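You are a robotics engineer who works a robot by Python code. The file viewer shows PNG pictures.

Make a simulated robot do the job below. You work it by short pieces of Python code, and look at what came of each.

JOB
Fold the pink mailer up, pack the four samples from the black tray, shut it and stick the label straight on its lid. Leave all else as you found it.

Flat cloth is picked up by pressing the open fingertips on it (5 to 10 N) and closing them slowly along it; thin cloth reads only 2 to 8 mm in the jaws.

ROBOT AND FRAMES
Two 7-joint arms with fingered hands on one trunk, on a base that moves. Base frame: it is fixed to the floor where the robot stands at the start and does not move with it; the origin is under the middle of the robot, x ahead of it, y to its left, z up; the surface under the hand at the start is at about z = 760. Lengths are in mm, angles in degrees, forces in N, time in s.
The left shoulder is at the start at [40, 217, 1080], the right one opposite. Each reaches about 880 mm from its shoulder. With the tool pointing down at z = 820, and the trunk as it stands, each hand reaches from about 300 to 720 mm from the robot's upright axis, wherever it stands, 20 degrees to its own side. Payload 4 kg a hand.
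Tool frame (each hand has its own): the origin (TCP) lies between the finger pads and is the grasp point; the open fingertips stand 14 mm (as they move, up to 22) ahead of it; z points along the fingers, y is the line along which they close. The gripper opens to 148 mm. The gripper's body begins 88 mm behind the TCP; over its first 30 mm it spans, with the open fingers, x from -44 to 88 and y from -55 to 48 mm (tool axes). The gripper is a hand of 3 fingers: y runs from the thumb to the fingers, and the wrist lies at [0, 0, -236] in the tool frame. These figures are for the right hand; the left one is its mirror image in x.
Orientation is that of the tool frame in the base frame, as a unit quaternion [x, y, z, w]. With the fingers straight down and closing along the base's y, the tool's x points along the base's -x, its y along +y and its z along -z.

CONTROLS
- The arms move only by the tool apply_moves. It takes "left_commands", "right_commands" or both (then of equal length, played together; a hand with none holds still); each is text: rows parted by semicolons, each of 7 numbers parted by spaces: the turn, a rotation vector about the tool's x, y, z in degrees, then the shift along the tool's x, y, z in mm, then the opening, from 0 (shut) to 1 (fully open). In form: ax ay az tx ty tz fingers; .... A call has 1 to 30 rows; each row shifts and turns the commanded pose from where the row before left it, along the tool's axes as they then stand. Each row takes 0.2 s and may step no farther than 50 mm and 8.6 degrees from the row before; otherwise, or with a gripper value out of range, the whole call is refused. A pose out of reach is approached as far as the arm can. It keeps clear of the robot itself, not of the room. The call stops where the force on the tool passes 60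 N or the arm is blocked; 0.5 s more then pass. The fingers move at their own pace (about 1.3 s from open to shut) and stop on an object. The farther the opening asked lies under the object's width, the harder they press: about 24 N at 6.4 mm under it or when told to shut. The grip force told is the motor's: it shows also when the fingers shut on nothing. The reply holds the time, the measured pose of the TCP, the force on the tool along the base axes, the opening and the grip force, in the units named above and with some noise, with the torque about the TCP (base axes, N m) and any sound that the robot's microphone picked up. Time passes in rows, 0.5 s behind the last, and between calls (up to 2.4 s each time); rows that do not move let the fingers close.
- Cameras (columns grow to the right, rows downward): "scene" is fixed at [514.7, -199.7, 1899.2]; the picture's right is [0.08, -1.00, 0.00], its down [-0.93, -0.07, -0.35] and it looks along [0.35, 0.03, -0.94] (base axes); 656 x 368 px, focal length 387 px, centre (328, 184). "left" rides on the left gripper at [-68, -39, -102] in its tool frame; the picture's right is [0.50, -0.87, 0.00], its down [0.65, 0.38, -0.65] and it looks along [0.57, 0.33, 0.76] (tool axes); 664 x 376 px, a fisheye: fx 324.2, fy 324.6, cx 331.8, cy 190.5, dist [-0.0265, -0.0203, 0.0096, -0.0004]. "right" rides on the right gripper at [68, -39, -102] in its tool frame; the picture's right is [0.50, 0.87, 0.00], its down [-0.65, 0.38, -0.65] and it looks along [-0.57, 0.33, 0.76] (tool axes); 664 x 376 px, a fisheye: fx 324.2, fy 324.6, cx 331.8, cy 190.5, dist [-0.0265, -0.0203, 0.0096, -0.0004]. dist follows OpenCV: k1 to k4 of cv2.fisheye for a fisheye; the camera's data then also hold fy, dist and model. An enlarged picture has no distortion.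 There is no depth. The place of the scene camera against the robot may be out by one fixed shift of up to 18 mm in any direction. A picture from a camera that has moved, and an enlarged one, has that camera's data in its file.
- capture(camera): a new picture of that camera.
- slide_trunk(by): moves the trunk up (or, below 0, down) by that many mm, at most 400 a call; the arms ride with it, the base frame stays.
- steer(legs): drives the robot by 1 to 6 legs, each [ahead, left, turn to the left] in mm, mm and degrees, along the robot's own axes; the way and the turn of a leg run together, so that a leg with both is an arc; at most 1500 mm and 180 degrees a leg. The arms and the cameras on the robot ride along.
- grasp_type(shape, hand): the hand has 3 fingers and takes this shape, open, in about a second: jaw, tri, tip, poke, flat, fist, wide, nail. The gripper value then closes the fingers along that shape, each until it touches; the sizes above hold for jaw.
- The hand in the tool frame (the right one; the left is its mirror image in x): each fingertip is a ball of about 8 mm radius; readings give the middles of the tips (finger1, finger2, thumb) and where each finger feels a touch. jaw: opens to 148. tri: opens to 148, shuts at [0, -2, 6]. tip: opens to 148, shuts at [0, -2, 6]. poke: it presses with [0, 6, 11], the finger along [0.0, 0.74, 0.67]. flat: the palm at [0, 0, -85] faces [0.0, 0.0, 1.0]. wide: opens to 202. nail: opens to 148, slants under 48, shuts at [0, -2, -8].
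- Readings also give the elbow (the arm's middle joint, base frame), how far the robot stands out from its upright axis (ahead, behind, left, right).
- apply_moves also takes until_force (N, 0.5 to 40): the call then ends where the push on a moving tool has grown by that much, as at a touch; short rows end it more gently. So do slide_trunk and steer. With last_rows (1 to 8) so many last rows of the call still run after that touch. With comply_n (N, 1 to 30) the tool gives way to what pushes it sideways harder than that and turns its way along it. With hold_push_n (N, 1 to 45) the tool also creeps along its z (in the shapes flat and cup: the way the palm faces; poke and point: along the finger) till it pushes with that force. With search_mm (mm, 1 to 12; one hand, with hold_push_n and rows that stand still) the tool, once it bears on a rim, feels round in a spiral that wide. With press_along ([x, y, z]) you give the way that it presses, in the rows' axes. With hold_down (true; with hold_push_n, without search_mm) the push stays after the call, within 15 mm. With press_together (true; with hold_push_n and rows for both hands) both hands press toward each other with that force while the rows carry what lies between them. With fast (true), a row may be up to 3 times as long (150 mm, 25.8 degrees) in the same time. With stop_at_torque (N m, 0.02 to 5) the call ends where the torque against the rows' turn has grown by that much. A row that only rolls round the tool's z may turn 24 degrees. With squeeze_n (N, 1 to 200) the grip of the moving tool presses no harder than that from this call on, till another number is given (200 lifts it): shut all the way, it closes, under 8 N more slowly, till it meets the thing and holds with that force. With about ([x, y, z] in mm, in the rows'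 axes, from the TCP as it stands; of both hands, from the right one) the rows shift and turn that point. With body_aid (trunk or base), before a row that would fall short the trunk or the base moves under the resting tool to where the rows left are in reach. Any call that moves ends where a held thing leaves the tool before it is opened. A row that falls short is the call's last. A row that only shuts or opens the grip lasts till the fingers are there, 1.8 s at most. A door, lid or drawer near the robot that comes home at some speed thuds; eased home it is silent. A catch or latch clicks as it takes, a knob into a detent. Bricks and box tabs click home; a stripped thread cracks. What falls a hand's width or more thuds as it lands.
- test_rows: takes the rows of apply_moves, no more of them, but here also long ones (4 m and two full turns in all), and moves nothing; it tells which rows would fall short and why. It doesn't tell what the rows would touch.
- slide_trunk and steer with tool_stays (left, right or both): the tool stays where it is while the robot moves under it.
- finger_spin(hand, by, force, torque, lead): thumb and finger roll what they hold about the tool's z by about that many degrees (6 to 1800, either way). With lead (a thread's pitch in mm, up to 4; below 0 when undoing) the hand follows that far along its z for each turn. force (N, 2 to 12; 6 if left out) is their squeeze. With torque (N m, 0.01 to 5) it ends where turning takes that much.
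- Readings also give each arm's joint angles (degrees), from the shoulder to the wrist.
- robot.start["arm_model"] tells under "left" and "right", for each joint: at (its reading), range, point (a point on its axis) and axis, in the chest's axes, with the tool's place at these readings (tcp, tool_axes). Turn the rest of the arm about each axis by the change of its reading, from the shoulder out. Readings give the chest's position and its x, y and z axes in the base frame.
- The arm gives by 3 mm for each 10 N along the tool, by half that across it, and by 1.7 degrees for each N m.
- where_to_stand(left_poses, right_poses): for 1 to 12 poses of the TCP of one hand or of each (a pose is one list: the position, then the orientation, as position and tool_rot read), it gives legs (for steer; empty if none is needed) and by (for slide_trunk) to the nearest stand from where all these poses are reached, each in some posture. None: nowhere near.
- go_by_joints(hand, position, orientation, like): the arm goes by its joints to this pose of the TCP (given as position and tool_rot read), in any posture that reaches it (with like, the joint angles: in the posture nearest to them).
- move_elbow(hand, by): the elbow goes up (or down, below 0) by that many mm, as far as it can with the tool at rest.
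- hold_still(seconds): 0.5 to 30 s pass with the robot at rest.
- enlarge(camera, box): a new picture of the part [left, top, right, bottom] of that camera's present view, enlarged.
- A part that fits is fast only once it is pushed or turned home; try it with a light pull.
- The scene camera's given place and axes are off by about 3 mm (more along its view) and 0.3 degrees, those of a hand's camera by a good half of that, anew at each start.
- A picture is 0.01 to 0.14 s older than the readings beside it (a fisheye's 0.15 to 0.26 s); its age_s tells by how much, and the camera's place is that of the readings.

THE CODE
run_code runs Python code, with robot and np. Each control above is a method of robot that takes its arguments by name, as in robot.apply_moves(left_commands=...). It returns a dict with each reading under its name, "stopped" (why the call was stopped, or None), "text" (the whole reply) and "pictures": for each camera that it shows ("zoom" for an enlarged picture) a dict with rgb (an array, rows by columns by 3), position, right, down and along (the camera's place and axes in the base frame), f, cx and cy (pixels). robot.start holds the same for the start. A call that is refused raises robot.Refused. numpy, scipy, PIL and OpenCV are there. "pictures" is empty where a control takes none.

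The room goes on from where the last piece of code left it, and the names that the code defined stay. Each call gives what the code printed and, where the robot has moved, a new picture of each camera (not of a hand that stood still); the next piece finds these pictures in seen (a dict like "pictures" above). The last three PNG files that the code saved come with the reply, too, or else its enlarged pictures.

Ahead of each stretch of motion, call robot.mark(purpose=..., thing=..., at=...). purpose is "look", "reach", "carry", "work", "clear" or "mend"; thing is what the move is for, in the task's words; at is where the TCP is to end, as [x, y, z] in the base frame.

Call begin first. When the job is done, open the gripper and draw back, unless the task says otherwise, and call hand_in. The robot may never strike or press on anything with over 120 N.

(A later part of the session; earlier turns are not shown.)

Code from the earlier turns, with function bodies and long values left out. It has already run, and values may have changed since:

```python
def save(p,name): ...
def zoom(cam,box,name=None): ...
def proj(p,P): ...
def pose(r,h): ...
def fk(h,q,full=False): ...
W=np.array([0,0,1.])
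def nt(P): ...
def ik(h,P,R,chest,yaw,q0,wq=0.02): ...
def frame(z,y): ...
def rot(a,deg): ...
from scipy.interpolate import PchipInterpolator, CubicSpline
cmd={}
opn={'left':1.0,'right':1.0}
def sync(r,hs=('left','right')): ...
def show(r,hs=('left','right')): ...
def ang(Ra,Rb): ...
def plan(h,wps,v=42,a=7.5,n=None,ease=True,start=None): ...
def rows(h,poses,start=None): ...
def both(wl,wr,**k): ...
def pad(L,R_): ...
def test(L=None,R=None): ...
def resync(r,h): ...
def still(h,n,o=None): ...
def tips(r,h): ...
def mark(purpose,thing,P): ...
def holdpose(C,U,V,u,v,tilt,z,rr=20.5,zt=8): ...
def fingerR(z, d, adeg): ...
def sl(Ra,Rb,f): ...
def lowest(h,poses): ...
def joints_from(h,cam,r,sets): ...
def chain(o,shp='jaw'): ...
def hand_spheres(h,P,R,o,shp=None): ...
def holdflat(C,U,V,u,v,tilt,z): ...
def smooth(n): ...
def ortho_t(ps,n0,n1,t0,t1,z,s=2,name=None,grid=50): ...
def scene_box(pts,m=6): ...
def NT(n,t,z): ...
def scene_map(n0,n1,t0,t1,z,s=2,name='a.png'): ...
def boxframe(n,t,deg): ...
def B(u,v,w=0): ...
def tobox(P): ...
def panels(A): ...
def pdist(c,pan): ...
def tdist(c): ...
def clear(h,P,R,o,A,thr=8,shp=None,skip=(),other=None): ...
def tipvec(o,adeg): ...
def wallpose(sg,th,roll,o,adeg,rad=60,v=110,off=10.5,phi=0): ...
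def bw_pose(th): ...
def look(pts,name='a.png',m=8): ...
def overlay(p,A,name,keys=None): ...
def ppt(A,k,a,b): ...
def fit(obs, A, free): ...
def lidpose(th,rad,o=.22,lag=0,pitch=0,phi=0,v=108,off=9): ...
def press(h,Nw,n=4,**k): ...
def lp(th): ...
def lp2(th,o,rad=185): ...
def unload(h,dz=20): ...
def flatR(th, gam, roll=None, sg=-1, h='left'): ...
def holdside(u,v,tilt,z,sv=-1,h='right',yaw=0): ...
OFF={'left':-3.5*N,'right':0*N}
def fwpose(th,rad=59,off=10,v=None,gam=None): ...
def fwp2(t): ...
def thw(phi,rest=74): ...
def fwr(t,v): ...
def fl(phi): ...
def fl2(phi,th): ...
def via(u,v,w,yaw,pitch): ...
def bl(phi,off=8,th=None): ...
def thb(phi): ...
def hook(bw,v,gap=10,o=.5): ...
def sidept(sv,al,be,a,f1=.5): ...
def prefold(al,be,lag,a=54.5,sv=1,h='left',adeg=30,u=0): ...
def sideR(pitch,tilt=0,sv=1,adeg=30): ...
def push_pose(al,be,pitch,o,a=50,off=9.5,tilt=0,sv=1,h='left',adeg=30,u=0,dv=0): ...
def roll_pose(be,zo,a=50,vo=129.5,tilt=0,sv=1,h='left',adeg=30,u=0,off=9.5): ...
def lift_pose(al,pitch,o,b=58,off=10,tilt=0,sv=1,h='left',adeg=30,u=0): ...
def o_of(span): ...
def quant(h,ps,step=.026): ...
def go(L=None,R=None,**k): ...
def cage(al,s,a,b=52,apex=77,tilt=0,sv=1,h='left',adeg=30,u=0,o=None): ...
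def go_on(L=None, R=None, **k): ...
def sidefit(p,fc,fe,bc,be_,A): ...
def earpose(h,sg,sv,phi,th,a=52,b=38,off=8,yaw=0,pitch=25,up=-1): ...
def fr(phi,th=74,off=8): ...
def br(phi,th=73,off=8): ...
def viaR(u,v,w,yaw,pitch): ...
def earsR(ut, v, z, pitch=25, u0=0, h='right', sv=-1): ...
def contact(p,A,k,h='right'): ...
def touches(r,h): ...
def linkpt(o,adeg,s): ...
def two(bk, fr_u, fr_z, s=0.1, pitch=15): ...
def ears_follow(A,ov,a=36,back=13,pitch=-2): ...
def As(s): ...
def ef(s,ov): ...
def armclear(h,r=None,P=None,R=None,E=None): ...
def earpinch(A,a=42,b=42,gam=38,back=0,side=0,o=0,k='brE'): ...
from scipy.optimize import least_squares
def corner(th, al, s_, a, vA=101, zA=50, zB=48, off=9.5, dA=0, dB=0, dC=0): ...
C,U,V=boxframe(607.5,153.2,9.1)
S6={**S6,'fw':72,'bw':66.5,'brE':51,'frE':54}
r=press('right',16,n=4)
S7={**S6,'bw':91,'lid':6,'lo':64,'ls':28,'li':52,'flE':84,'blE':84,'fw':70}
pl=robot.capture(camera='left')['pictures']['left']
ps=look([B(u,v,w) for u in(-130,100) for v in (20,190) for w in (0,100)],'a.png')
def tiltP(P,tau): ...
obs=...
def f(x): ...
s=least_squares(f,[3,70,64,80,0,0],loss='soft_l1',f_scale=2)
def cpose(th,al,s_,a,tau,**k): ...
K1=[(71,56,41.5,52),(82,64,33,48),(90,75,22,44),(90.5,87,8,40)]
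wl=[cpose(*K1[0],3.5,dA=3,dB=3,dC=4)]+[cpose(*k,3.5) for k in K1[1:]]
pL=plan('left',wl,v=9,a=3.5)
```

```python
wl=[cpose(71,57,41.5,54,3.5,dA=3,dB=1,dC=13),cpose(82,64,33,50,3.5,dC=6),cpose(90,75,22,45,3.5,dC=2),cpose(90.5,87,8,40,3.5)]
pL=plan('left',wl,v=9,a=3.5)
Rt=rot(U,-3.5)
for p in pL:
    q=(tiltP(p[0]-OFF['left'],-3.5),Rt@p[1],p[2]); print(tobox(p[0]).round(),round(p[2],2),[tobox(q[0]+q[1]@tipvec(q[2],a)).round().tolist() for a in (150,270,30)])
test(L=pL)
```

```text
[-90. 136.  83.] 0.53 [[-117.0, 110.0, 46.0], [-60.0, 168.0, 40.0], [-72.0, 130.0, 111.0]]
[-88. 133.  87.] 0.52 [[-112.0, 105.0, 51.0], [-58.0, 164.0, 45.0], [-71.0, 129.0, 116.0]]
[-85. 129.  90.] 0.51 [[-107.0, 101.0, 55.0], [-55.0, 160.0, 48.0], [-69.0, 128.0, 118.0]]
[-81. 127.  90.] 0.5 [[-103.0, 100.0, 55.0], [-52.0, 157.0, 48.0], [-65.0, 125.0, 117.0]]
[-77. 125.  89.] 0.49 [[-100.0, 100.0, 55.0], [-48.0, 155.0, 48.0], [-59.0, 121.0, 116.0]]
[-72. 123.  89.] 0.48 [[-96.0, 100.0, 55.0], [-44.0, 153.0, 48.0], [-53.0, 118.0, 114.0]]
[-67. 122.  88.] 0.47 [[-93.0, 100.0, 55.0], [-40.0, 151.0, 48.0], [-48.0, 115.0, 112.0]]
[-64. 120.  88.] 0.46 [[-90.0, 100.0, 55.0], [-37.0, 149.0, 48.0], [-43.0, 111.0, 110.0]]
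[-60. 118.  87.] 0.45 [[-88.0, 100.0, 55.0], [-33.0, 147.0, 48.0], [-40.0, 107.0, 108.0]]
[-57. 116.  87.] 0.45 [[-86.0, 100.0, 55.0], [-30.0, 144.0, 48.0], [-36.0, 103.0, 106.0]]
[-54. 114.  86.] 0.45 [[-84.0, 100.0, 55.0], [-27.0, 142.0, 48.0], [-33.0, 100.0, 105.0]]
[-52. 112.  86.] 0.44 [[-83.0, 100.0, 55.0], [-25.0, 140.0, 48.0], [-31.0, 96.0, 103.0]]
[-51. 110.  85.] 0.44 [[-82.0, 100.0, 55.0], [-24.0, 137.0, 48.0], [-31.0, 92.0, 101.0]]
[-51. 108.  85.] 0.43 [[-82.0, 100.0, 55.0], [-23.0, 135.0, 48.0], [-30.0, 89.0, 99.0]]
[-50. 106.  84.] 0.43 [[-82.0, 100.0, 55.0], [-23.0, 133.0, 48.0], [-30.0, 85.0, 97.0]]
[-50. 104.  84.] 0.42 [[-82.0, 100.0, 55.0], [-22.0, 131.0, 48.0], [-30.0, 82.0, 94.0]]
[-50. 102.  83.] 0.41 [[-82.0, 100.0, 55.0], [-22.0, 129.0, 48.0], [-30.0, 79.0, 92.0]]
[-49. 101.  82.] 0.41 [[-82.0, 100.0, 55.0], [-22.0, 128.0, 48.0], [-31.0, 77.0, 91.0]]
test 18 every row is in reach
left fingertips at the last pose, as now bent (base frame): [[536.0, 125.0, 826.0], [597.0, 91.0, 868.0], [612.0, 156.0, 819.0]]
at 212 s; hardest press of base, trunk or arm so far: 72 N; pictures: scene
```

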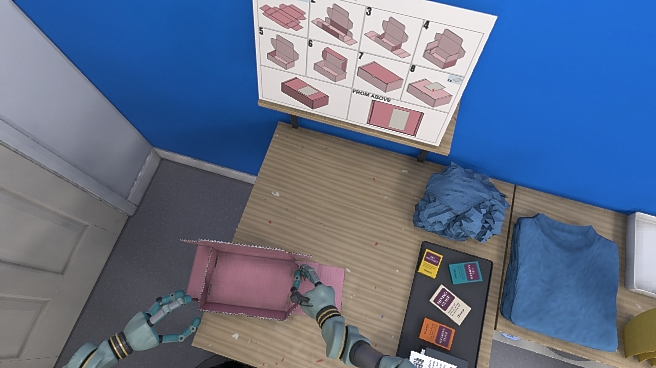

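```python
def corner2(Ap,Bp,pitch,tau):
    Aw,Bw=B(*Ap),B(*Bp); e=(Bw-Aw); s=np.linalg.norm(e); e/=s
    inn=np.cross(e,W); inn/=np.linalg.norm(inn); up=np.cross(inn,e); t=np.radians(pitch)
    Cw=(Aw+Bw)/2+s*np.sqrt(3)/2*(up*np.cos(t)+inn*np.sin(t)); cen=(Aw+Bw+Cw)/3
    z=np.cross(Bw-Aw,Cw-Aw); z/=np.linalg.norm(z); R=fingerR(z,Cw-cen,30)
    return tiltP(cen-6*z+OFF['left'],tau)-U-V,rot(U,tau)@R,(s/np.sqrt(3)-8)/74
w0=plan('left',[corner2((-113,106,52),(-25,170,45),24,3.5),corner2((-106,101,55),(8,164,48),25,3.5)],v=16,a=4,ease=False)
w1=plan('left',[corner2((-92,101,55),(1,151,48),28,3.5),corner2((-81.5,101,55),(-9,140,48),34,3.5),cpose(90.5,87,8,40,3.5)],v=7,a=3.5,start=w0[-1],ease=False)
pL=w0+[w0[-1]]+w1
for p in pL:
    q=(tiltP(p[0]-OFF['left'],-3.5),Rt@p[1],p[2]); print(tobox(p[0]).round(),round(p[2],2),[tobox(q[0]+q[1]@tipvec(q[2],a)).round().tolist() for a in (150,270,30)])
test(L=pL)
```

```text
[-85. 136.  85.] 0.59 [[-118.0, 111.0, 46.0], [-51.0, 170.0, 40.0], [-65.0, 125.0, 117.0]]
[-77. 132.  90.] 0.66 [[-116.0, 108.0, 49.0], [-40.0, 170.0, 43.0], [-55.0, 118.0, 125.0]]
[-69. 128.  94.] 0.73 [[-114.0, 105.0, 52.0], [-27.0, 169.0, 45.0], [-44.0, 110.0, 134.0]]
[-58. 123.  99.] 0.82 [[-111.0, 103.0, 54.0], [-12.0, 167.0, 47.0], [-34.0, 102.0, 143.0]]
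[-47. 118. 103.] 0.91 [[-107.0, 100.0, 55.0], [7.0, 163.0, 48.0], [-22.0, 92.0, 154.0]]
[-47. 118. 103.] 0.91 [[-107.0, 100.0, 55.0], [7.0, 163.0, 48.0], [-22.0, 92.0, 154.0]]
[-44. 114.  97.] 0.76 [[-96.0, 100.0, 55.0], [2.0, 153.0, 48.0], [-21.0, 90.0, 137.0]]
[-44. 111.  92.] 0.63 [[-88.0, 100.0, 55.0], [-5.0, 145.0, 48.0], [-22.0, 88.0, 122.0]]
[-44. 109.  89.] 0.54 [[-83.0, 100.0, 55.0], [-10.0, 139.0, 48.0], [-23.0, 87.0, 111.0]]
[-45. 107.  86.] 0.49 [[-81.0, 100.0, 55.0], [-13.0, 135.0, 48.0], [-24.0, 84.0, 104.0]]
[-46. 105.  84.] 0.45 [[-80.0, 100.0, 55.0], [-16.0, 132.0, 48.0], [-26.0, 82.0, 98.0]]
[-47. 103.  83.] 0.42 [[-80.0, 100.0, 55.0], [-19.0, 129.0, 48.0], [-28.0, 80.0, 94.0]]
[-49. 101.  82.] 0.41 [[-82.0, 100.0, 55.0], [-22.0, 128.0, 48.0], [-31.0, 77.0, 91.0]]
test 13 every row is in reach
left fingertips at the last pose, as now bent (base frame): [[536.0, 125.0, 826.0], [597.0, 91.0, 868.0], [612.0, 156.0, 819.0]]
at 212 s; hardest press of base, trunk or arm so far: 72 N; pictures: scene
```

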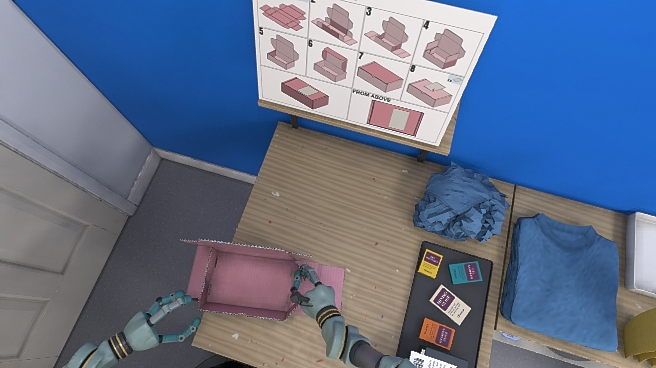

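```python
ks=[((-106,101,55),(8,164,48),25),((-92,101,55),(0,151,48),29),((-82,101,55),(-10,140,48),35),((-81.5,101,55),(-21,129.5,48),44)]
KK=np.array([[*a,*b,c] for a,b,c in ks],float); fk_=PchipInterpolator([0,3.3,6.5,9],KK)
w1=[corner2(k[:3],k[3:6],k[6],3.5) for k in fk_(np.arange(1,10))]
print([round(p[2],2) for p in w1],ang(w1[-1][1],cpose(90.5,87,8,40,3.5)[1]))
pL=w0+[w0[-1]]+w1
mark('work','the front wall and the left side wall of the mailer',pL[-1][0])
r=go(L=pL); print(touches(r,'left'),touches(r,'right'),r['right_ft_force'])
ps=look([B(u,v,w) for u in(-110,140) for v in (-200,170) for w in (0,100)],'a.png')
```

```text
[np.float64(0.85), np.float64(0.79), np.float64(0.73), np.float64(0.67), np.float64(0.61), np.float64(0.56), np.float64(0.51), np.float64(0.47), np.float64(0.42)] 3.0550526462720238
t 215.6 stopped: None
  left P [580.4 130.1 840.6] nt [540.67 247.93 840.6 ] F(n,t,w) [-0.4   5.23  0.6 ] tq [0.56 0.13 0.4 ] w 76.3 g 23.7 q [  32.   48.  -41.  132. -144.   83.  106.]
     err [-0.84  1.5  -3.53] [1.13 0.11 0.84]
  >> left_touch: [[-28.6, 17.3, 5.9], [37.4, 20.9, -16.8], [3.4, -56.6, 5.9]]
  >> right_still pressing with: 16
  >> right_touch: [-, -, [0.2, -5.7, 4.8]]
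  >> left joints allow a turn about the tool's z of: [350.0, -100.0]
  >> hardest press of base, trunk or arm so far: 72 N
  >> stops so far: 1
[array([-81.7,  97.9,  66.6]), array([-38.6,  87.1, 120.5]), array([-13.8, 139.4,  54.7])] [None, None, array([  34.6, -137.9,   41. ])] [-1.9, -2.8, 14.9]
at 216 s; hardest press of base, trunk or arm so far: 72 N; pictures: scene, left, a.png
```

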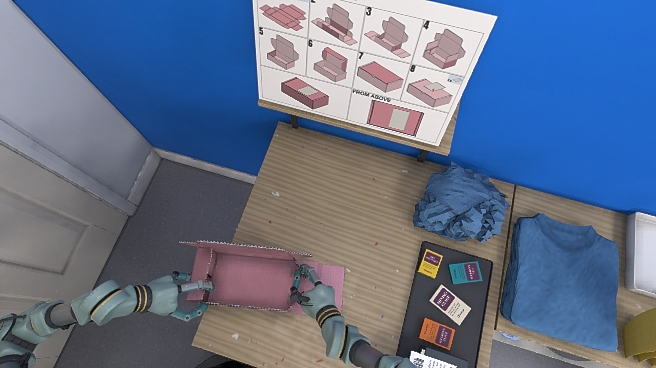

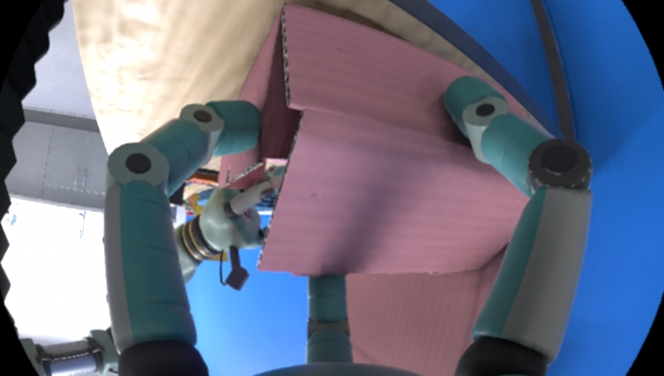

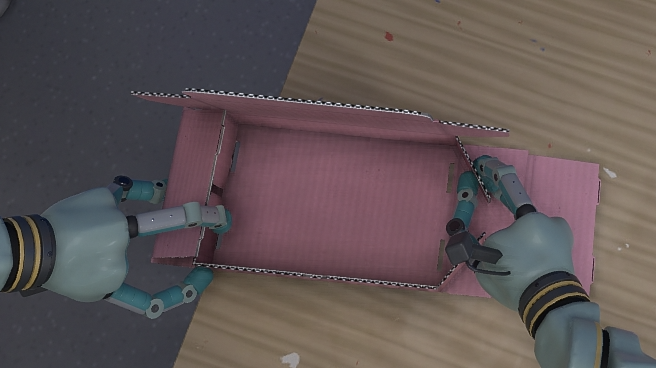

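```python
ks=[((-82,101,55),(-10,150,48),41),((-82,101,55),(4,156,48),33),((-82,101,55),(2,143,48),31),((-81.5,101,55),(-6,130.5,48),34),((-81.5,101,55),(-21,129,48),43)]
KK=np.array([[*a,*b,c] for a,b,c in ks],float); fk_=PchipInterpolator([1,3,6,9,12],KK)
opn['left']=.5
pL=[]
for i,k in enumerate(fk_(np.arange(1,13))):
    p=corner2(k[:3],k[3:6],k[6],3.5); q=(tiltP(p[0]-OFF['left'],-3.5),Rt@p[1],p[2])
    al=min(88,max(58.6,np.degrees(np.arctan2(48,k[4]-116.5-10.5)))); A={**S7,'fw':90,'lo':al,'ls':32,'li':54}
    print(round(p[2],2),round(al),tobox(q[0]+q[1]@tipvec(q[2],30)).round(),clear('left',*q,A,thr=10))
    pL.append((p[0]+2*W,p[1],p[2]))
test(L=pL)
```

```text
0.57 64 [-15.  86. 109.] ['fw:tip150 2', 'flE:f150.3 8', 'lo:tip270 -0', 'ls:f270.3 4', 'li:tip30 -4']
0.65 60 [-11.  88. 120.] ['fw:tip150 2', 'flE:f150.3 8', 'lo:tip270 -1', 'ls:f270.3 2', 'li:tip30 7']
0.69 59 [-10.  90. 126.] ['fw:tip150 2', 'flE:f150.3 7', 'lo:tip270 -1', 'ls:f270.3 2', 'li:f270.3 8']
0.68 61 [-12.  90. 125.] ['fw:tip150 2', 'flE:f150.3 7', 'lo:tip270 -1', 'ls:f270.3 3', 'li:f270.3 9']
0.65 66 [-15.  88. 124.] ['fw:tip150 2', 'flE:f150.3 7', 'lo:tip270 -0', 'ls:f270.3 6']
0.63 72 [-18.  86. 121.] ['fw:tip150 2', 'flE:f150.3 7', 'lo:tip270 -0', 'ls:f270.3 9']
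0.6 77 [-20.  83. 118.] ['fw:tip150 2', 'flE:f150.3 7', 'blE:tip270 8', 'lo:tip270 0']
0.56 83 [-23.  81. 114.] ['fw:tip150 2', 'flE:tip270 3', 'blE:tip270 5', 'lo:tip270 0']
0.53 86 [-26.  80. 110.] ['fw:tip150 2', 'flE:tip270 0', 'blE:tip270 6', 'lo:tip270 0']
0.5 87 [-28.  80. 105.] ['fw:tip150 2', 'flE:tip270 -0', 'blE:tip270 9', 'lo:tip270 0']
0.46 87 [-29.  79. 100.] ['fw:tip150 2', 'flE:tip270 -0', 'lo:tip270 0']
0.41 88 [-32.  80.  94.] ['fw:tip150 2', 'flE:tip270 0', 'lo:tip270 0', 'li:tip30 5']
test 12 every row is in reach
left fingertips at the last pose, as now bent (base frame): [[546.0, 124.0, 832.0], [588.0, 109.0, 863.0], [619.0, 164.0, 817.0]]
at 216 s; hardest press of base, trunk or arm so far: 72 N; pictures: scene
```

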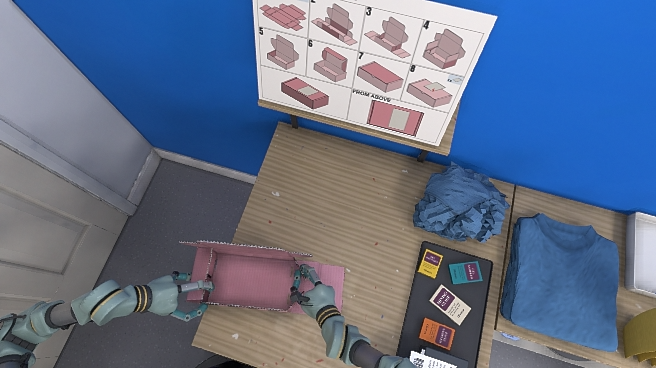

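```python
pit=[45,42,36,32,31,31,31.5,32.5,34]
pL=[]
for k,pt in zip(fk_(np.arange(1,10)),pit):
    p=corner2(k[:3],k[3:6],pt,3.5); pL.append((p[0]+2*W,p[1],p[2]))
mark('mend','the left side wall of the mailer',pL[-1][0])
r=go_on(L=pL); print(touches(r,'left'),touches(r,'right'),r['right_ft_force'],[tobox(t).round() for t in tips(r,'left')])
ps=look([B(u,v,w) for u in(-110,140) for v in (-200,170) for w in (0,100)],'a.png')
```

```text
Traceback (most recent call last):
  File "code143", line 6, in <module>
    r=go_on(L=pL); print(touches(r,'left'),touches(r,'right'),r['right_ft_force'],[tobox(t).round() for t in tips(r,'left')])
  File "code90", line 11, in go_on
    o0=opn[h]; r=go(**{('L' if L else 'R'):ps},**k)
                 ~~^^^^^^^^^^^^^^^^^^^^^^^^^^^^^^^^
  File "code87", line 8, in go
    def go(L=None,R=None,**k): return _go(quant('left',L) if L else None,quant('right',R) if R else None,**k)
                                      ~~~^^^^^^^^^^^^^^^^^^^^^^^^^^^^^^^^^^^^^^^^^^^^^^^^^^^^^^^^^^^^^^^^^^^^
  File "code13", line 47, in go
    r=robot.apply_moves(**k)
Refused: row 1 steps farther than a row can; nothing moved
at 216 s; hardest press of base, trunk or arm so far: 72 N; pictures: scene
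```

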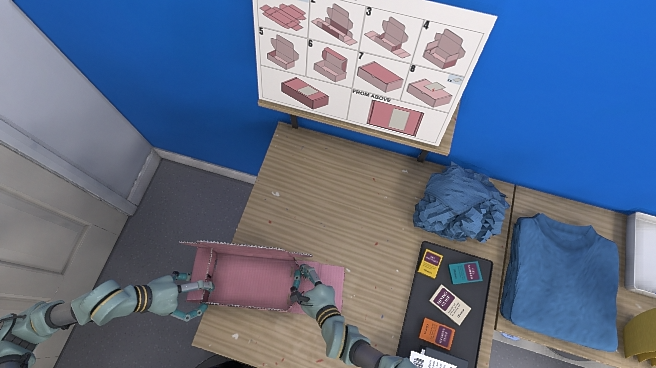

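```python
P0,R0=cmd['left']; print(ang(R0,pL[0][1]))
pL=[((P0+pL[0][0])/2,sl(R0,pL[0][1],.5),.53)]+pL
r=go_on(L=pL); print(touches(r,'left'),touches(r,'right'),r['right_ft_force'],[tobox(t).round() for t in tips(r,'left')])
ps=look([B(u,v,w) for u in(-110,140) for v in (-200,170) for w in (0,100)],'a.png')
```

```text
9.081961875516807
t 218.2 stopped: None
  left P [589.5 135.2 848.5] nt [548.51 254.81 848.5 ] F(n,t,w) [0.76 8.95 0.  ] tq [0.44 0.58 0.77] w 82.0 g 16.0 q [  25.   51.  -36.  130. -133.   66.  101.]
     err [ 1.54  6.13 -2.4 ] [0.92 0.64 1.86]
  >> left_touch: [[-32.1, 17.5, 6.6], [44.2, 23.8, -0.2], [3.3, -50.4, 8.6]]
  >> right_still pressing with: 16
  >> right_touch: [-, -, [0.1, -4.7, 4.4]]
  >> left joints allow a turn about the tool's z of: [340.0, -120.0]
  >> hardest press of base, trunk or arm so far: 72 N
  >> stops so far: 1
[array([-74.6, 102.8,  70.7]), array([-26. ,  82.9, 126.8]), array([ -5. , 133.6,  61.6])] [None, None, array([  37.8, -138. ,   39.6])] [-2.3, -2.9, 16.9] [array([-80., 102.,  71.]), array([-24.,  78., 123.]), array([ -6., 139.,  60.])]
at 218 s; hardest press of base, trunk or arm so far: 72 N; pictures: scene, left, a.png
```

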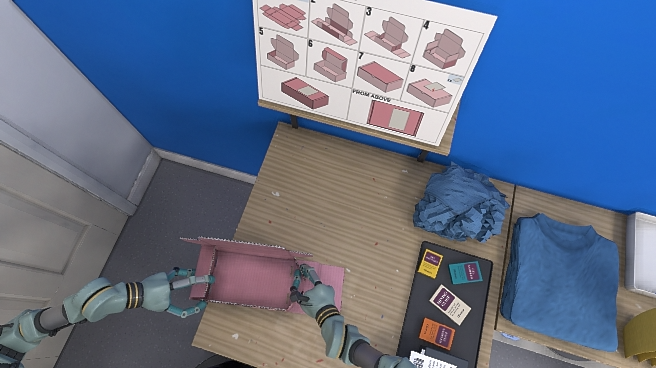

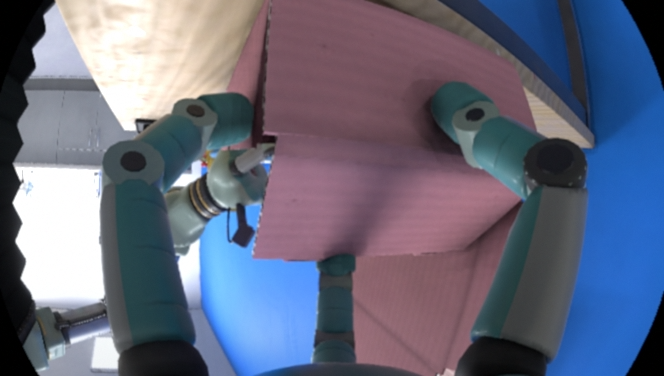

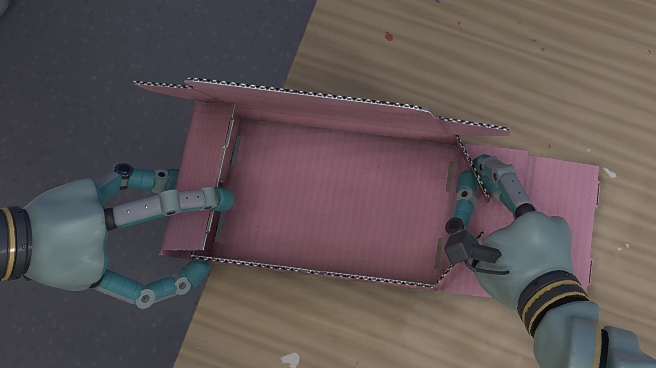

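```python
ks=[((-80,101,55),(-2,139,48),35),((-80,101,55),(10,149,48),36),((-80,101,55),(27,152,48),30),((-80,101,55),(29,146,48),21),((-80,101,55),(29,130,48),20)]
KK=np.array([[*a,*b,c] for a,b,c in ks],float); fk_=PchipInterpolator([1,2.5,4.5,6.5,10],KK)
opn['left']=.55
pL=[]
for i,k in enumerate(fk_(np.arange(1,11))):
    p=corner2(k[:3],k[3:6],k[6],3.5); q=(tiltP(p[0]-OFF['left'],-3.5),Rt@p[1],p[2])
    al=min(88,max(60,np.degrees(np.arctan2(48,k[4]-116.5-10.5)))); A={**S7,'fw':90,'lo':al,'ls':26,'li':44}
    print(round(p[2],2),round(al),round(ang(p[1],pL[-1][1] if pL else cmd['left'][1]),1),tobox(q[0]+q[1]@tipvec(q[2],30)).round(),[c for c in clear('left',*q,A,thr=16) if c[:2] in('li','lF')])
    pL.append((p[0]+2*W,p[1],p[2]))
test(L=pL)
mark('mend','the left side wall of the mailer',pL[-1][0])
r=go_on(L=pL); print(touches(r,'left'),touches(r,'right'),r['right_ft_force'],[tobox(t).round() for t in tips(r,'left')])
ps=look([B(u,v,w) for u in(-110,140) for v in (-200,170) for w in (0,100)],'a.png')
```

```text
0.57 76 4.7 [-19.  82. 113.] ['li:tip30 -5']
0.65 68 2.3 [-10.  81. 120.] ['li:f30.3 0']
0.73 64 0.9 [ -4.  79. 127.] ['li:f270.3 9']
0.8 63 3.7 [ -1.  80. 137.] ['li:f270.3 9']
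0.82 63 4.3 [ -2.  84. 143.] ['li:f270.3 9']
0.82 66 5.6 [ -6.  90. 147.] ['li:f270.3 12']
0.81 70 2.2 [ -8.  90. 147.] ['li:f150.2 12']
0.8 75 1.9 [ -9.  89. 146.] ['li:f150.2 11']
0.79 80 2.2 [-11.  86. 145.] ['li:f150.2 11']
0.77 86 2.6 [-12.  84. 143.] ['li:f150.2 12']
test 10 every row is in reach
left fingertips at the last pose, as now bent (base frame): [[566.0, 124.0, 840.0], [613.0, 106.0, 903.0], [646.0, 145.0, 831.0]]
t 220.8 stopped: None
  left P [603.  130.3 860.1] nt [562.73 252.82 860.1 ] F(n,t,w) [-0.11  1.   -0.1 ] tq [0.01 0.   0.09] w 99.2 g 2.9 q [  19.   52.  -33.  120. -104.   47.   74.]
     err [-1.83  0.86 -0.79] [-0.21 -0.26  0.22]
  >> left_touch: [[-45.0, 23.1, 7.6], -, [1.3, -55.5, 11.6]]
  >> right_still pressing with: 16
  >> right_touch: [-, -, [-0.9, -4.9, 5.1]]
  >> left joints allow a turn about the tool's z of: [250.0, -150.0]
  >> hardest press of base, trunk or arm so far: 72 N
  >> stops so far: 1
[array([-71.6,  97.6,  72.7]), None, array([ 17.4, 117.8,  68. ])] [None, None, array([  37.1, -138.1,   38. ])] [-0.5, -1.9, 15.4] [array([-77.,  97.,  72.]), array([-20.,  80., 144.]), array([ 18., 125.,  67.])]
at 221 s; hardest press of base, trunk or arm so far: 72 N; pictures: scene, left, a.png
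```

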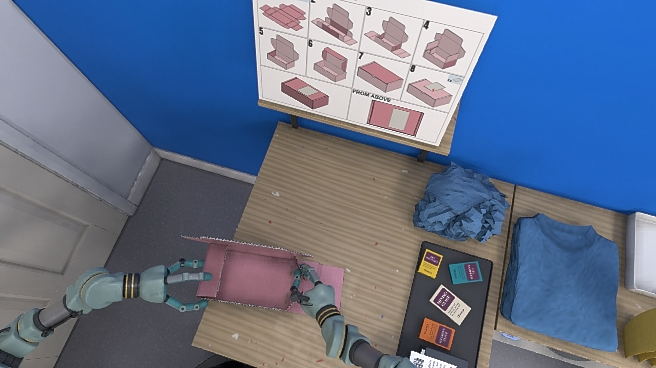

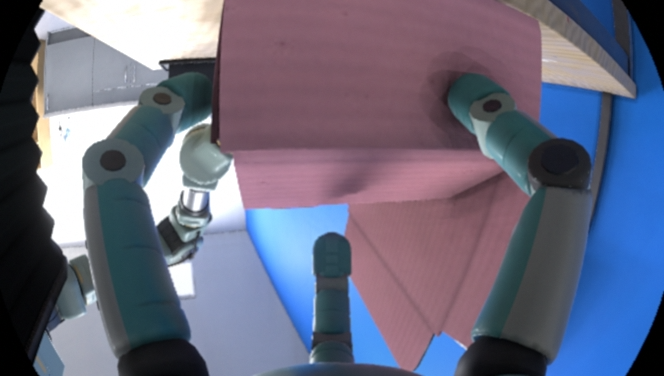

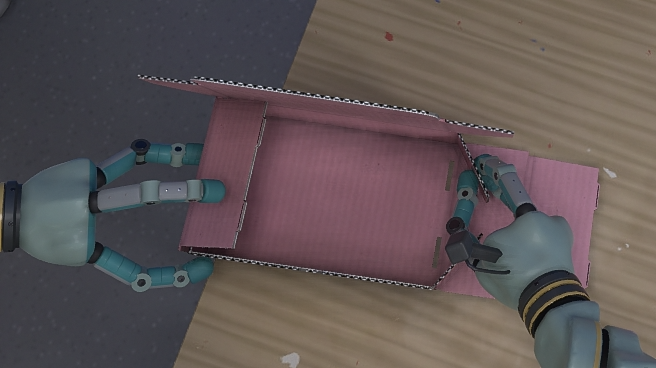

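```python
pl=seen['left']
def fitbox(obs,x0,keys,A):
    C0,U0,V0=C,U,V
    def tf(P,x): o=B(0,-116.5); return o+rot(W,x[1])@(tiltP(P,x[0])-o)+x[2]*U+x[3]*V
    def f(x):
        Ax={**A,**dict(zip(keys,x[4:]))}
        if 'be' in Ax: Ax['ls']=.4*Ax['be'];Ax['li']=.6*Ax['be']
        return np.concatenate([proj(p,tf(ppt(Ax,k,*ab),x))-uv for p,uv,k,ab in obs])
    s=least_squares(f,x0,loss='soft_l1',f_scale=2); print(dict(zip(['tau','yaw','du','dv']+keys,s.x.round(1))),s.fun.round(1).reshape(-1,2).tolist()); return s.x
obs=[(ps,(190,251),'fw',(70,113.5)),(ps,(436,288),'fw',(70,-113.5)),(ps,(448,175),'floor',(38,-110)),(ps,(437,252),'floor',(-38,-110)),
     (ps,(236,247),'li',(68,-66)),(ps,(267,102),'li',(68,66)),(ps,(180,249),'lo',(70,-73.5)),(ps,(459,134),'bw',(70,-113.5)),
     (pl,(220,149),'lo',(70,-73.5)),(pl,(243,208),'li',(68,-66))]
x=fitbox(obs,[3.5,-1.5,0,0,90,85,75],['fw','lo','be'],S7)
```

```text
{'tau': np.float64(4.0), 'yaw': np.float64(0.0), 'du': np.float64(3.2), 'dv': np.float64(0.4), 'fw': np.float64(90.2), 'lo': np.float64(86.4), 'be': np.float64(56.6)} [[-0.1, 1.4], [-2.3, -1.9], [2.3, 1.3], [1.1, 1.0], [-2.1, 2.7], [-0.4, 1.0], [1.5, 4.2], [-1.0, -0.6], [1.4, 0.8], [2.8, -0.8]]
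at 221 s; hardest press of base, trunk or arm so far: 72 N; pictures: none, as the robot has not moved
```

```python
C=C+3.2*U
def cpose(th,al,s_,a,tau,**k):
    (P,R,o),pts,e=corner(th,al,s_,a,**{'zA':55,**k}); return tiltP(P,tau),rot(U,tau)@R,o
print([ (tobox(tiltP(t,-4))).round() for t in tips(r,'left')], opn['left'], r['left_width']/148)
KS=np.array([(88,52,50,4,55),(88,36,46,4,55),(88.5,20,43,4,54),(89,0,39,3.8,53),(89,-20,36,3.5,52),(89,-45,34,3.2,51)],float)
fK=PchipInterpolator([0,2,4.5,7.5,10.5,14],KS)
pL=[]
for k in fK(np.arange(1,15)):
    p=cpose(90,k[0],k[1],k[2],k[3],zA=k[4],zB=49); pL.append(p)
sync(r,['left']); P0,R0=cmd['left']
pL=[((P0+pL[0][0])/2,sl(R0,pL[0][1],.5),(.67+pL[0][2])/2)]+pL
prev=R0
for p in pL: print(round(p[2],2),round(ang(prev,p[1]),1),[tobox(tiltP(p[0]+p[1]@tipvec(p[2],a),-3.7)).round().tolist() for a in (150,270,30)]); prev=p[1]
test(L=pL)
```

```text
[array([-80., 101.,  57.]), array([-23.,  90., 130.]), array([ 15., 129.,  50.])] 0.7735903988215492 0.6702702702702703
0.6 3.0 [[-84.0, 101.0, 57.0], [3.0, 128.0, 51.0], [-27.0, 88.0, 127.0]]
0.53 3.0 [[-85.0, 101.0, 56.0], [-8.0, 128.0, 50.0], [-33.0, 89.0, 118.0]]
0.5 5.2 [[-85.0, 101.0, 56.0], [-11.0, 128.0, 50.0], [-33.0, 85.0, 112.0]]
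0.49 4.5 [[-85.0, 101.0, 56.0], [-14.0, 128.0, 50.0], [-33.0, 82.0, 108.0]]
0.47 4.1 [[-85.0, 101.0, 55.0], [-16.0, 128.0, 50.0], [-33.0, 79.0, 103.0]]
0.45 4.2 [[-85.0, 101.0, 55.0], [-19.0, 128.0, 50.0], [-34.0, 77.0, 98.0]]
0.43 4.2 [[-85.0, 101.0, 54.0], [-22.0, 127.0, 50.0], [-35.0, 76.0, 93.0]]
0.4 4.1 [[-85.0, 101.0, 54.0], [-25.0, 127.0, 50.0], [-35.0, 75.0, 88.0]]
0.38 4.0 [[-85.0, 102.0, 53.0], [-28.0, 127.0, 49.0], [-36.0, 75.0, 83.0]]
0.36 4.0 [[-85.0, 102.0, 52.0], [-31.0, 127.0, 49.0], [-37.0, 75.0, 78.0]]
0.34 4.1 [[-85.0, 102.0, 52.0], [-34.0, 128.0, 48.0], [-38.0, 76.0, 73.0]]
0.32 4.4 [[-85.0, 102.0, 51.0], [-37.0, 128.0, 48.0], [-39.0, 77.0, 68.0]]
0.3 4.6 [[-85.0, 102.0, 50.0], [-40.0, 128.0, 48.0], [-41.0, 78.0, 64.0]]
0.28 4.9 [[-85.0, 102.0, 50.0], [-43.0, 128.0, 47.0], [-42.0, 80.0, 59.0]]
0.25 5.2 [[-85.0, 102.0, 49.0], [-46.0, 128.0, 47.0], [-43.0, 82.0, 55.0]]
test 15 every row is in reach
left fingertips at the last pose, as now bent (base frame): [[521.0, 125.0, 821.0], [603.0, 82.0, 831.0], [605.0, 177.0, 821.0]]
at 221 s; hardest press of base, trunk or arm so far: 72 N; pictures: scene
```

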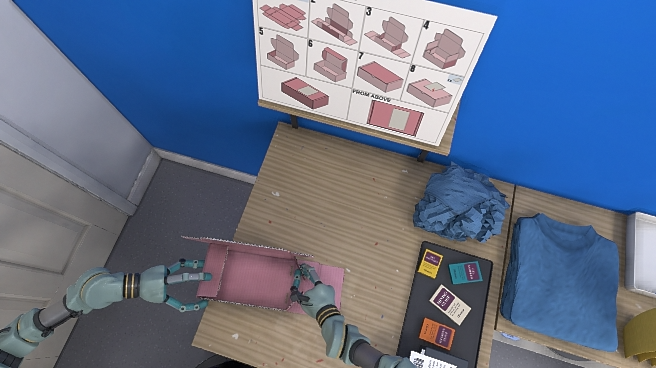

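```python
c=robot.capture(camera='left'); print(c['text'][:1500]); save(c['pictures']['left'],'b.png')
```

```text
taken
at 221 s; hardest press of base, trunk or arm so far: 72 N; pictures: b.png
```

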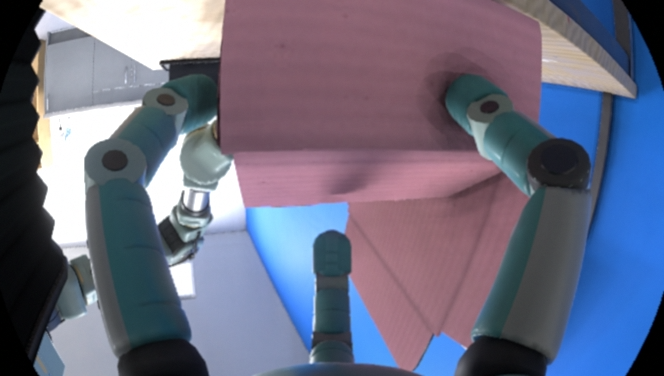

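```python
opn['left']=.67
pL=[(p[0]+2*U,p[1],p[2]) for p in pL]
mark('work','the left inner wall of the mailer',pL[8][0])
r=go(L=pL[:9],squeeze_n=8); print(touches(r,'left'),r['right_ft_force'],[tobox(tiltP(t,-3.8)).round() for t in tips(r,'left')],r['left_fingertips'])
ps=look([B(u,v,w) for u in(-110,140) for v in (-200,170) for w in (0,100)],'a.png')
```

```text
t 224.0 stopped: None
  left P [586.8 125.3 841.4] nt [547.93 244.56 841.4 ] F(n,t,w) [-1.79  0.23  0.5 ] tq [0.02 0.01 0.05] w 56.0 g 0.2 q [  46.   46.  -53.  129. -145.   92.  106.]
     err [ 1.27 -0.24 -0.32] [ 0.18  0.26 -0.08]
  >> left_touch: [[-24.8, 13.8, 6.7], -, [2.4, -30.8, 9.6]]
  >> right_still pressing with: 16
  >> right_touch: [-, -, [0.1, -4.6, 5.0]]
  >> left joints allow a turn about the tool's z of: [350.0, -90.0]
  >> hardest press of base, trunk or arm so far: 72 N
  >> stops so far: 1
[array([-73.8,  97.4,  67.9]), None, array([-25.3, 116.5,  64.2])] [-0.6, 0.4, 16.5] [array([-81., 102.,  54.]), array([-35.,  80.,  80.]), array([-24., 128.,  50.])] [[-30.8, 18.1, 4.8], [26.3, 15.0, 4.7], [0.2, -36.7, 4.6]]
at 224 s; hardest press of base, trunk or arm so far: 72 N; pictures: scene, left, a.png
```

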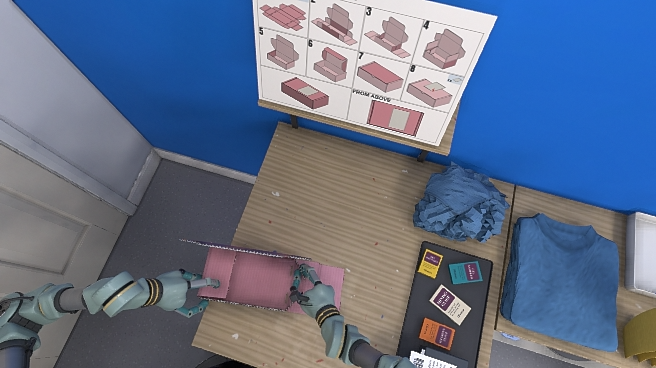

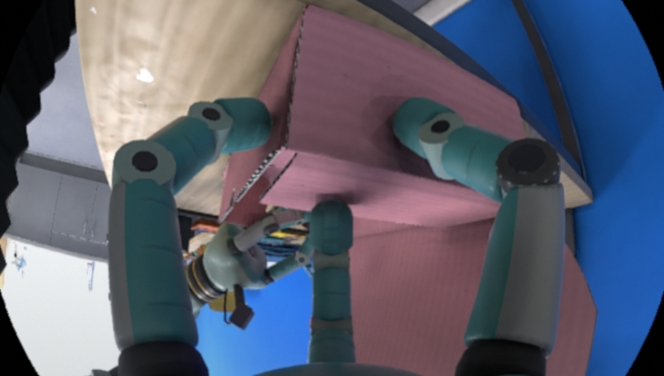

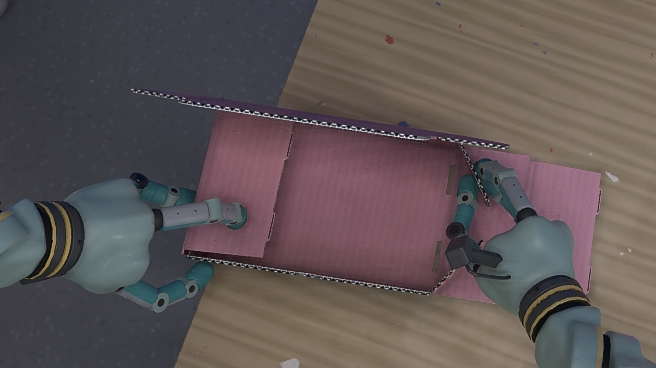

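```python
KS2=np.array([(89,-45,34,3.2,51),(89.5,-62,32,3,50),(90,-78,29,3,49)],float)
fK2=PchipInterpolator([0,2.5,5],KS2)
p2=[cpose(90,k[0],k[1],k[2],k[3],zA=k[4],zB=48) for k in fK2(np.arange(1,6))]
p2=[(p[0]+1.5*U,p[1],p[2]) for p in p2]
pL2=pL[9:]+p2
print([round(p[2],3) for p in pL2]); test(L=pL2)
mark('work','the left inner wall of the mailer',pL2[-1][0])
r=go(L=pL2,squeeze_n=12); print(touches(r,'left'),r['right_ft_force'],[tobox(tiltP(t,-3)).round() for t in tips(r,'left')],r['left_fingertips'])
ps=look([B(u,v,w) for u in(-110,140) for v in (-200,170) for w in (0,100)],'a.png')
```

```text
[np.float64(0.361), np.float64(0.34), np.float64(0.319), np.float64(0.297), np.float64(0.276), np.float64(0.254), np.float64(0.234), np.float64(0.212), np.float64(0.19), np.float64(0.17), np.float64(0.151)]
test 11 every row is in reach
left fingertips at the last pose, as now bent (base frame): [[536.0, 121.0, 823.0], [592.0, 110.0, 817.0], [580.0, 167.0, 824.0]]
t 226.8 stopped: None
  left P [571.4 129.7 827.4] nt [531.95 245.67 827.4 ] F(n,t,w) [ 1.13 -0.99  0.5 ] tq [-0.05 -0.05 -0.07] w 30.3 g 11.8 q [  73.   29.  -81.  111. -144.  126.  124.]
     err [ 1.59 -1.25  1.13] [-0.26 -0.12 -0.49]
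  >> left_touch: [[-9.6, 6.3, 1.9], [9.2, 4.0, 10.8], [1.9, -14.5, 3.9]]
  >> right_still pressing with: 16
  >> right_touch: [-, -, [0.0, -4.7, 4.3]]
  >> left joints allow a turn about the tool's z of: [320.0, -60.0]
  >> hardest press of base, trunk or arm so far: 72 N
  >> stops so far: 1
[array([-74. ,  99.1,  65. ]), array([-55.9,  98.4,  54.5]), array([-58.7, 117.4,  63.3])] [1.3, 1.0, 15.4] [array([-79., 101.,  53.]), array([-56.,  96.,  52.]), array([-59., 127.,  52.])] [[-14.4, 8.7, 2.5], [9.2, 8.9, 1.9], [0.4, -20.5, 3.4]]
at 227 s; hardest press of base, trunk or arm so far: 72 N; pictures: scene, left, a.png
```

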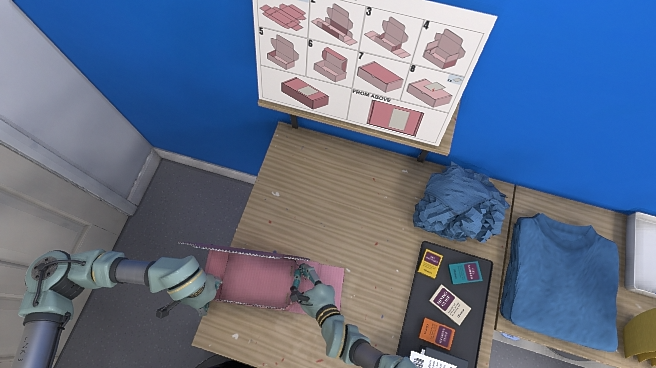

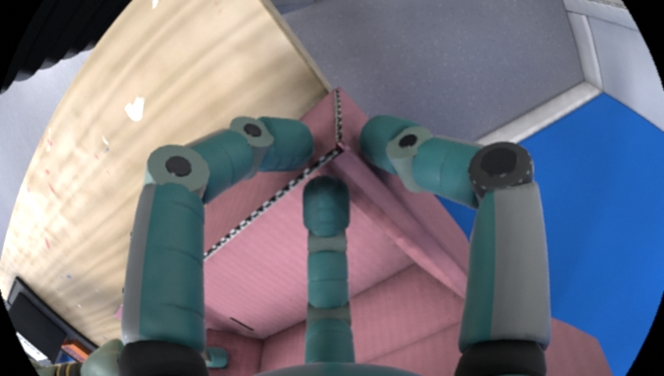

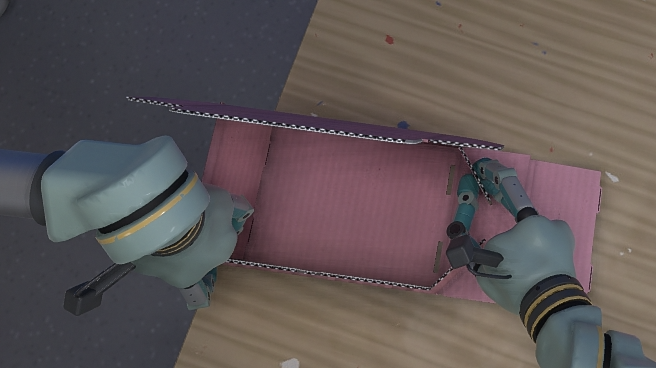

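```python
pl=seen['left']
pz=look([B(u,v,w) for u in(-90,90) for v in (40,140) for w in (0,80)],'a.png')
pq=zoom('left',[190,60,490,340],'b.png')
obs=[(ps,(430,289),'fw',(70,-113.5)),(ps,(450,179),'floor',(38,-110)),(ps,(438,257),'floor',(-38,-110)),
     (pl,(336,90),'fw',(0,113.5)),(pl,(340,149),'fw',(70,113.5)),(pl,(242,323),'floor',(38,-110))]
x=fitbox(obs,[3,0,0,0,90],['fw'],S7)
```

```text
{'tau': np.float64(0.6), 'yaw': np.float64(0.1), 'du': np.float64(0.7), 'dv': np.float64(1.5), 'fw': np.float64(90.9)} [[-0.8, -0.4], [0.3, 0.8], [0.0, -0.0], [-0.2, 0.5], [-0.1, -0.0], [0.8, -0.9]]
at 227 s; hardest press of base, trunk or arm so far: 72 N; pictures: a.png, b.png
```

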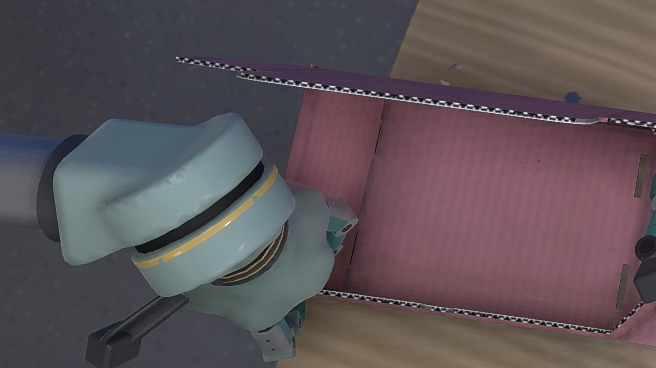

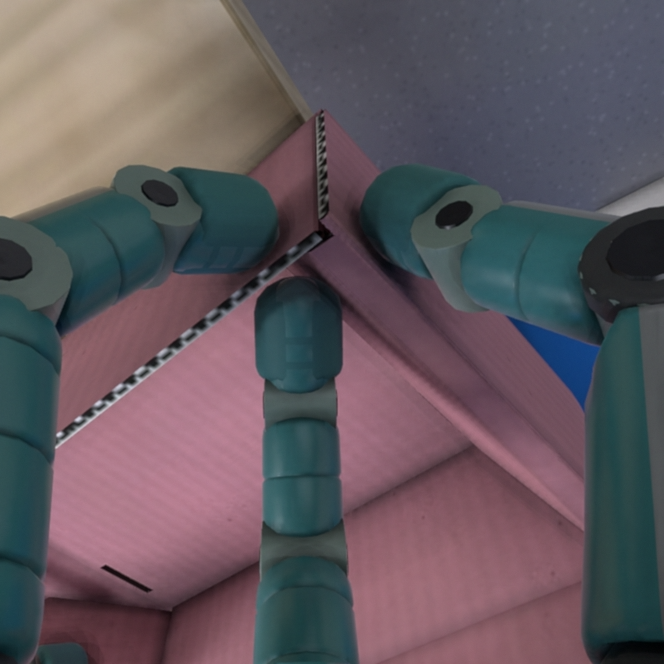

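```python
C=C+0.7*U+1.5*V
pe=cpose(90,90,-88,33,.4,zA=39,zB=38); print(corner(90,90,-88,33,zA=39,zB=38)[1],round(pe[2],2),ang(pe[1],cmd['left'][1]),tobox(pe[0]),tobox(cmd['left'][0]))
pe=(pe[0]+1.5*U,pe[1],.12)
pL=plan('left',[pe],n=6,ease=False)+[(pe[0],pe[1],0)]*2
mark('work','the left inner wall of the mailer',pe[0])
r=go(L=pL,squeeze_n=20); print(touches(r,'left'),r['right_ft_force'],[tobox(t).round() for t in tips(r,'left')],r['left_fingertips'])
pz=look([B(u,v,w) for u in(-90,90) for v in (40,140) for w in (0,80)],'a.png')
```

```text
[[-82. 101.  39.]
 [-65. 126.  38.]
 [-52.  99.  39.]] 0.13 11.487916298255481 [-69.43 109.19  46.3 ] [-65.53 102.92  65.27]
t 228.6 stopped: None
  left P [569.8 132.7 819. ] nt [529.76 248.27 819.  ] F(n,t,w) [ 0.09 -2.84 27.3 ] tq [-0.05  0.03 -0.07] w 27.9 g 20.6 q [  66.   34.  -75.  119. -149.  121.  134.]
     err [ 2.07 -4.63 11.7 ] [-0.62 -0.32 -0.57]
  >> left_mean force: [0.44, -3.44, 27.3]
  >> left_touch: [[-8.1, 6.1, 2.6], [-1.1, 6.5, 6.3], [-0.5, -12.3, 3.4]]
  >> right_mean force: [2.24, 2.59, 14.94]
  >> right_still pressing with: 16
  >> right_touch: [-, -, [0.1, -5.4, 5.3]]
  >> left joints allow a turn about the tool's z of: [340.0, -50.0]
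  >> hardest press of base, trunk or arm so far: 72 N
  >> stops so far: 1
[array([-74.1,  99.1,  55.6]), array([-67.1,  98. ,  52. ]), array([-65.2, 116.8,  54. ])] [1.4, 1.8, 15.3] [array([-79., 100.,  57.]), array([-65.,  96.,  59.]), array([-65., 121.,  55.])] [[-12.8, 5.1, 0.6], [1.2, 9.1, -0.4], [-0.5, -16.3, 2.5]]
at 229 s; hardest press of base, trunk or arm so far: 72 N; pictures: scene, left, a.png
```

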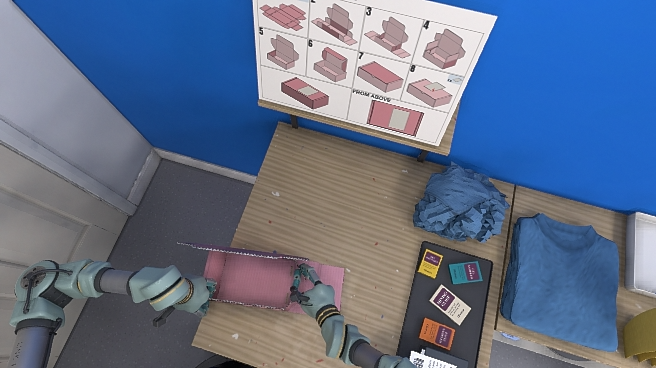

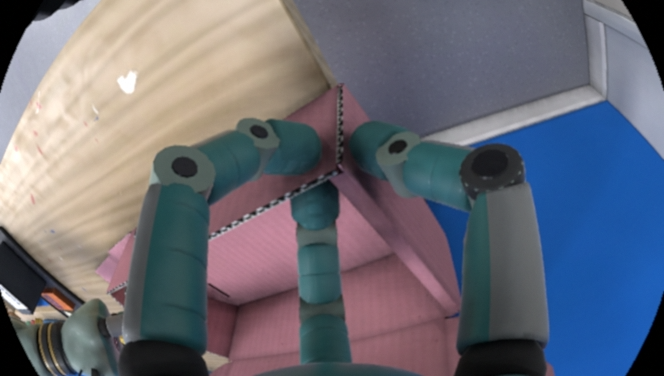

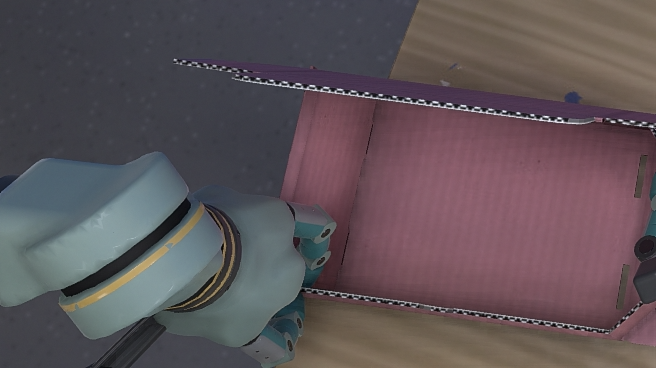

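```python
Rv=fingerR(-W,U*np.cos(np.radians(-52))+V*np.sin(np.radians(-52)),30)
Pm,Rm=pose(r,'left'); print(ang(Rv,cmd['left'][1]),tobox(Pm))
cen=lambda u,v,z: B(u,v,z+6)+OFF['left']
pL=[(cen(-65,107,50),sl(cmd['left'][1],Rv,.3),.2),(cen(-62,106,50),sl(cmd['left'][1],Rv,.6),.23),(cen(-61,106,45),Rv,.23),(cen(-61,106,38),Rv,.23),(cen(-61,106,31),Rv,.23),(cen(-61,107,27),Rv,.23)]
mark('work','the left inner wall of the mailer',pL[-1][0])
r=go_on(L=pL); print(touches(r,'left'),r['right_ft_force'],[tobox(t).round() for t in tips(r,'left')],r['left_fingertips'])
pz=look([B(u,v,w) for u in(-90,90) for v in (40,140) for w in (0,80)],'a.png')
```

```text
18.479341447860946 [-65.63 104.67  58.  ]
t 230.4 stopped: None
  left P [571.8 132.  798.4] nt [531.86 248.   798.4 ] F(n,t,w) [ 1.29 -4.63  8.6 ] tq [-0.13  0.01  0.04] w 34.7 g 0.1 q [  68.   33.  -81.  116. -147.  117.  119.]
     err [ 0.68 -3.52  4.4 ] [-0.3  -0.29 -0.17]
  >> left_touch: [[-9.7, 4.7, 1.5], [4.6, 10.7, 8.4], [2.4, -14.9, 3.4]]
  >> right_still pressing with: 16
  >> right_touch: [-, -, [0.8, -4.7, 4.9]]
  >> left joints allow a turn about the tool's z of: [320.0, -70.0]
  >> hardest press of base, trunk or arm so far: 72 N
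  >> stops so far: 1
[array([-74.3, 103.4,  35.8]), array([-63.3,  92.4,  29.1]), array([-55.7, 116.9,  34. ])] [1.6, 1.6, 15.8] [array([-82., 103.,  35.]), array([-65.,  88.,  37.]), array([-56., 123.,  35.])] [[-16.3, 8.0, 2.4], [4.6, 15.4, 0.9], [-0.2, -20.0, 2.1]]
at 230 s; hardest press of base, trunk or arm so far: 72 N; pictures: scene, left, a.png
```

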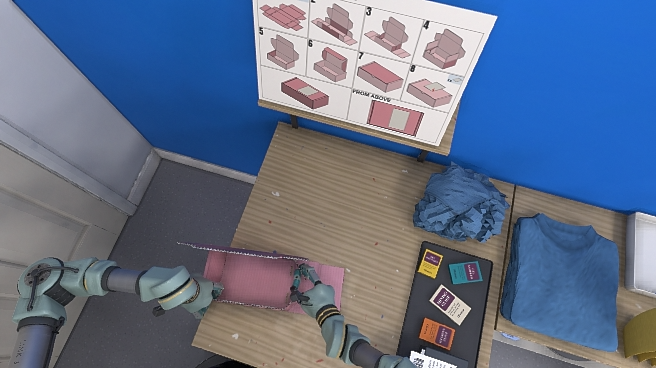

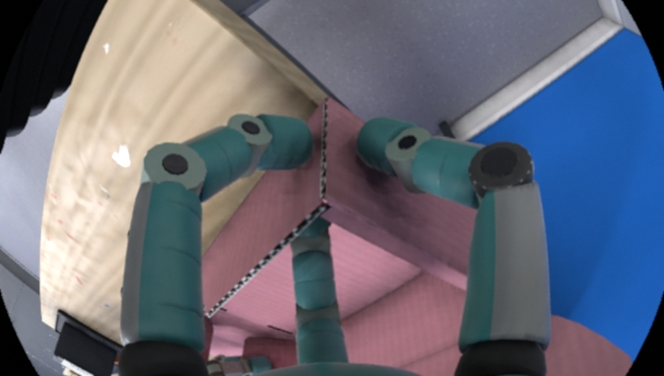

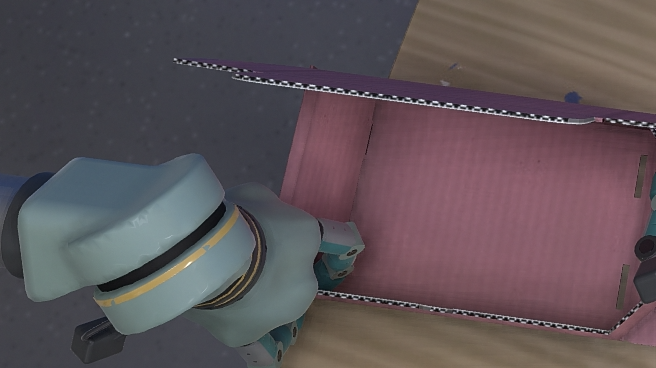

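```python
pz=look([B(u,v,w) for u in(-40,75) for v in (70,125) for w in (0,70)],'a.png',m=3)
overlay(pz,{**S7,'lo':90,'ls':70,'li':85,'fw':90},'b.png',['lo','ls','li','floor'])
pq=zoom('right',[0,0,200,200],'c.png')
```

```text
at 230 s; hardest press of base, trunk or arm so far: 72 N; pictures: a.png, b.png, c.png
```

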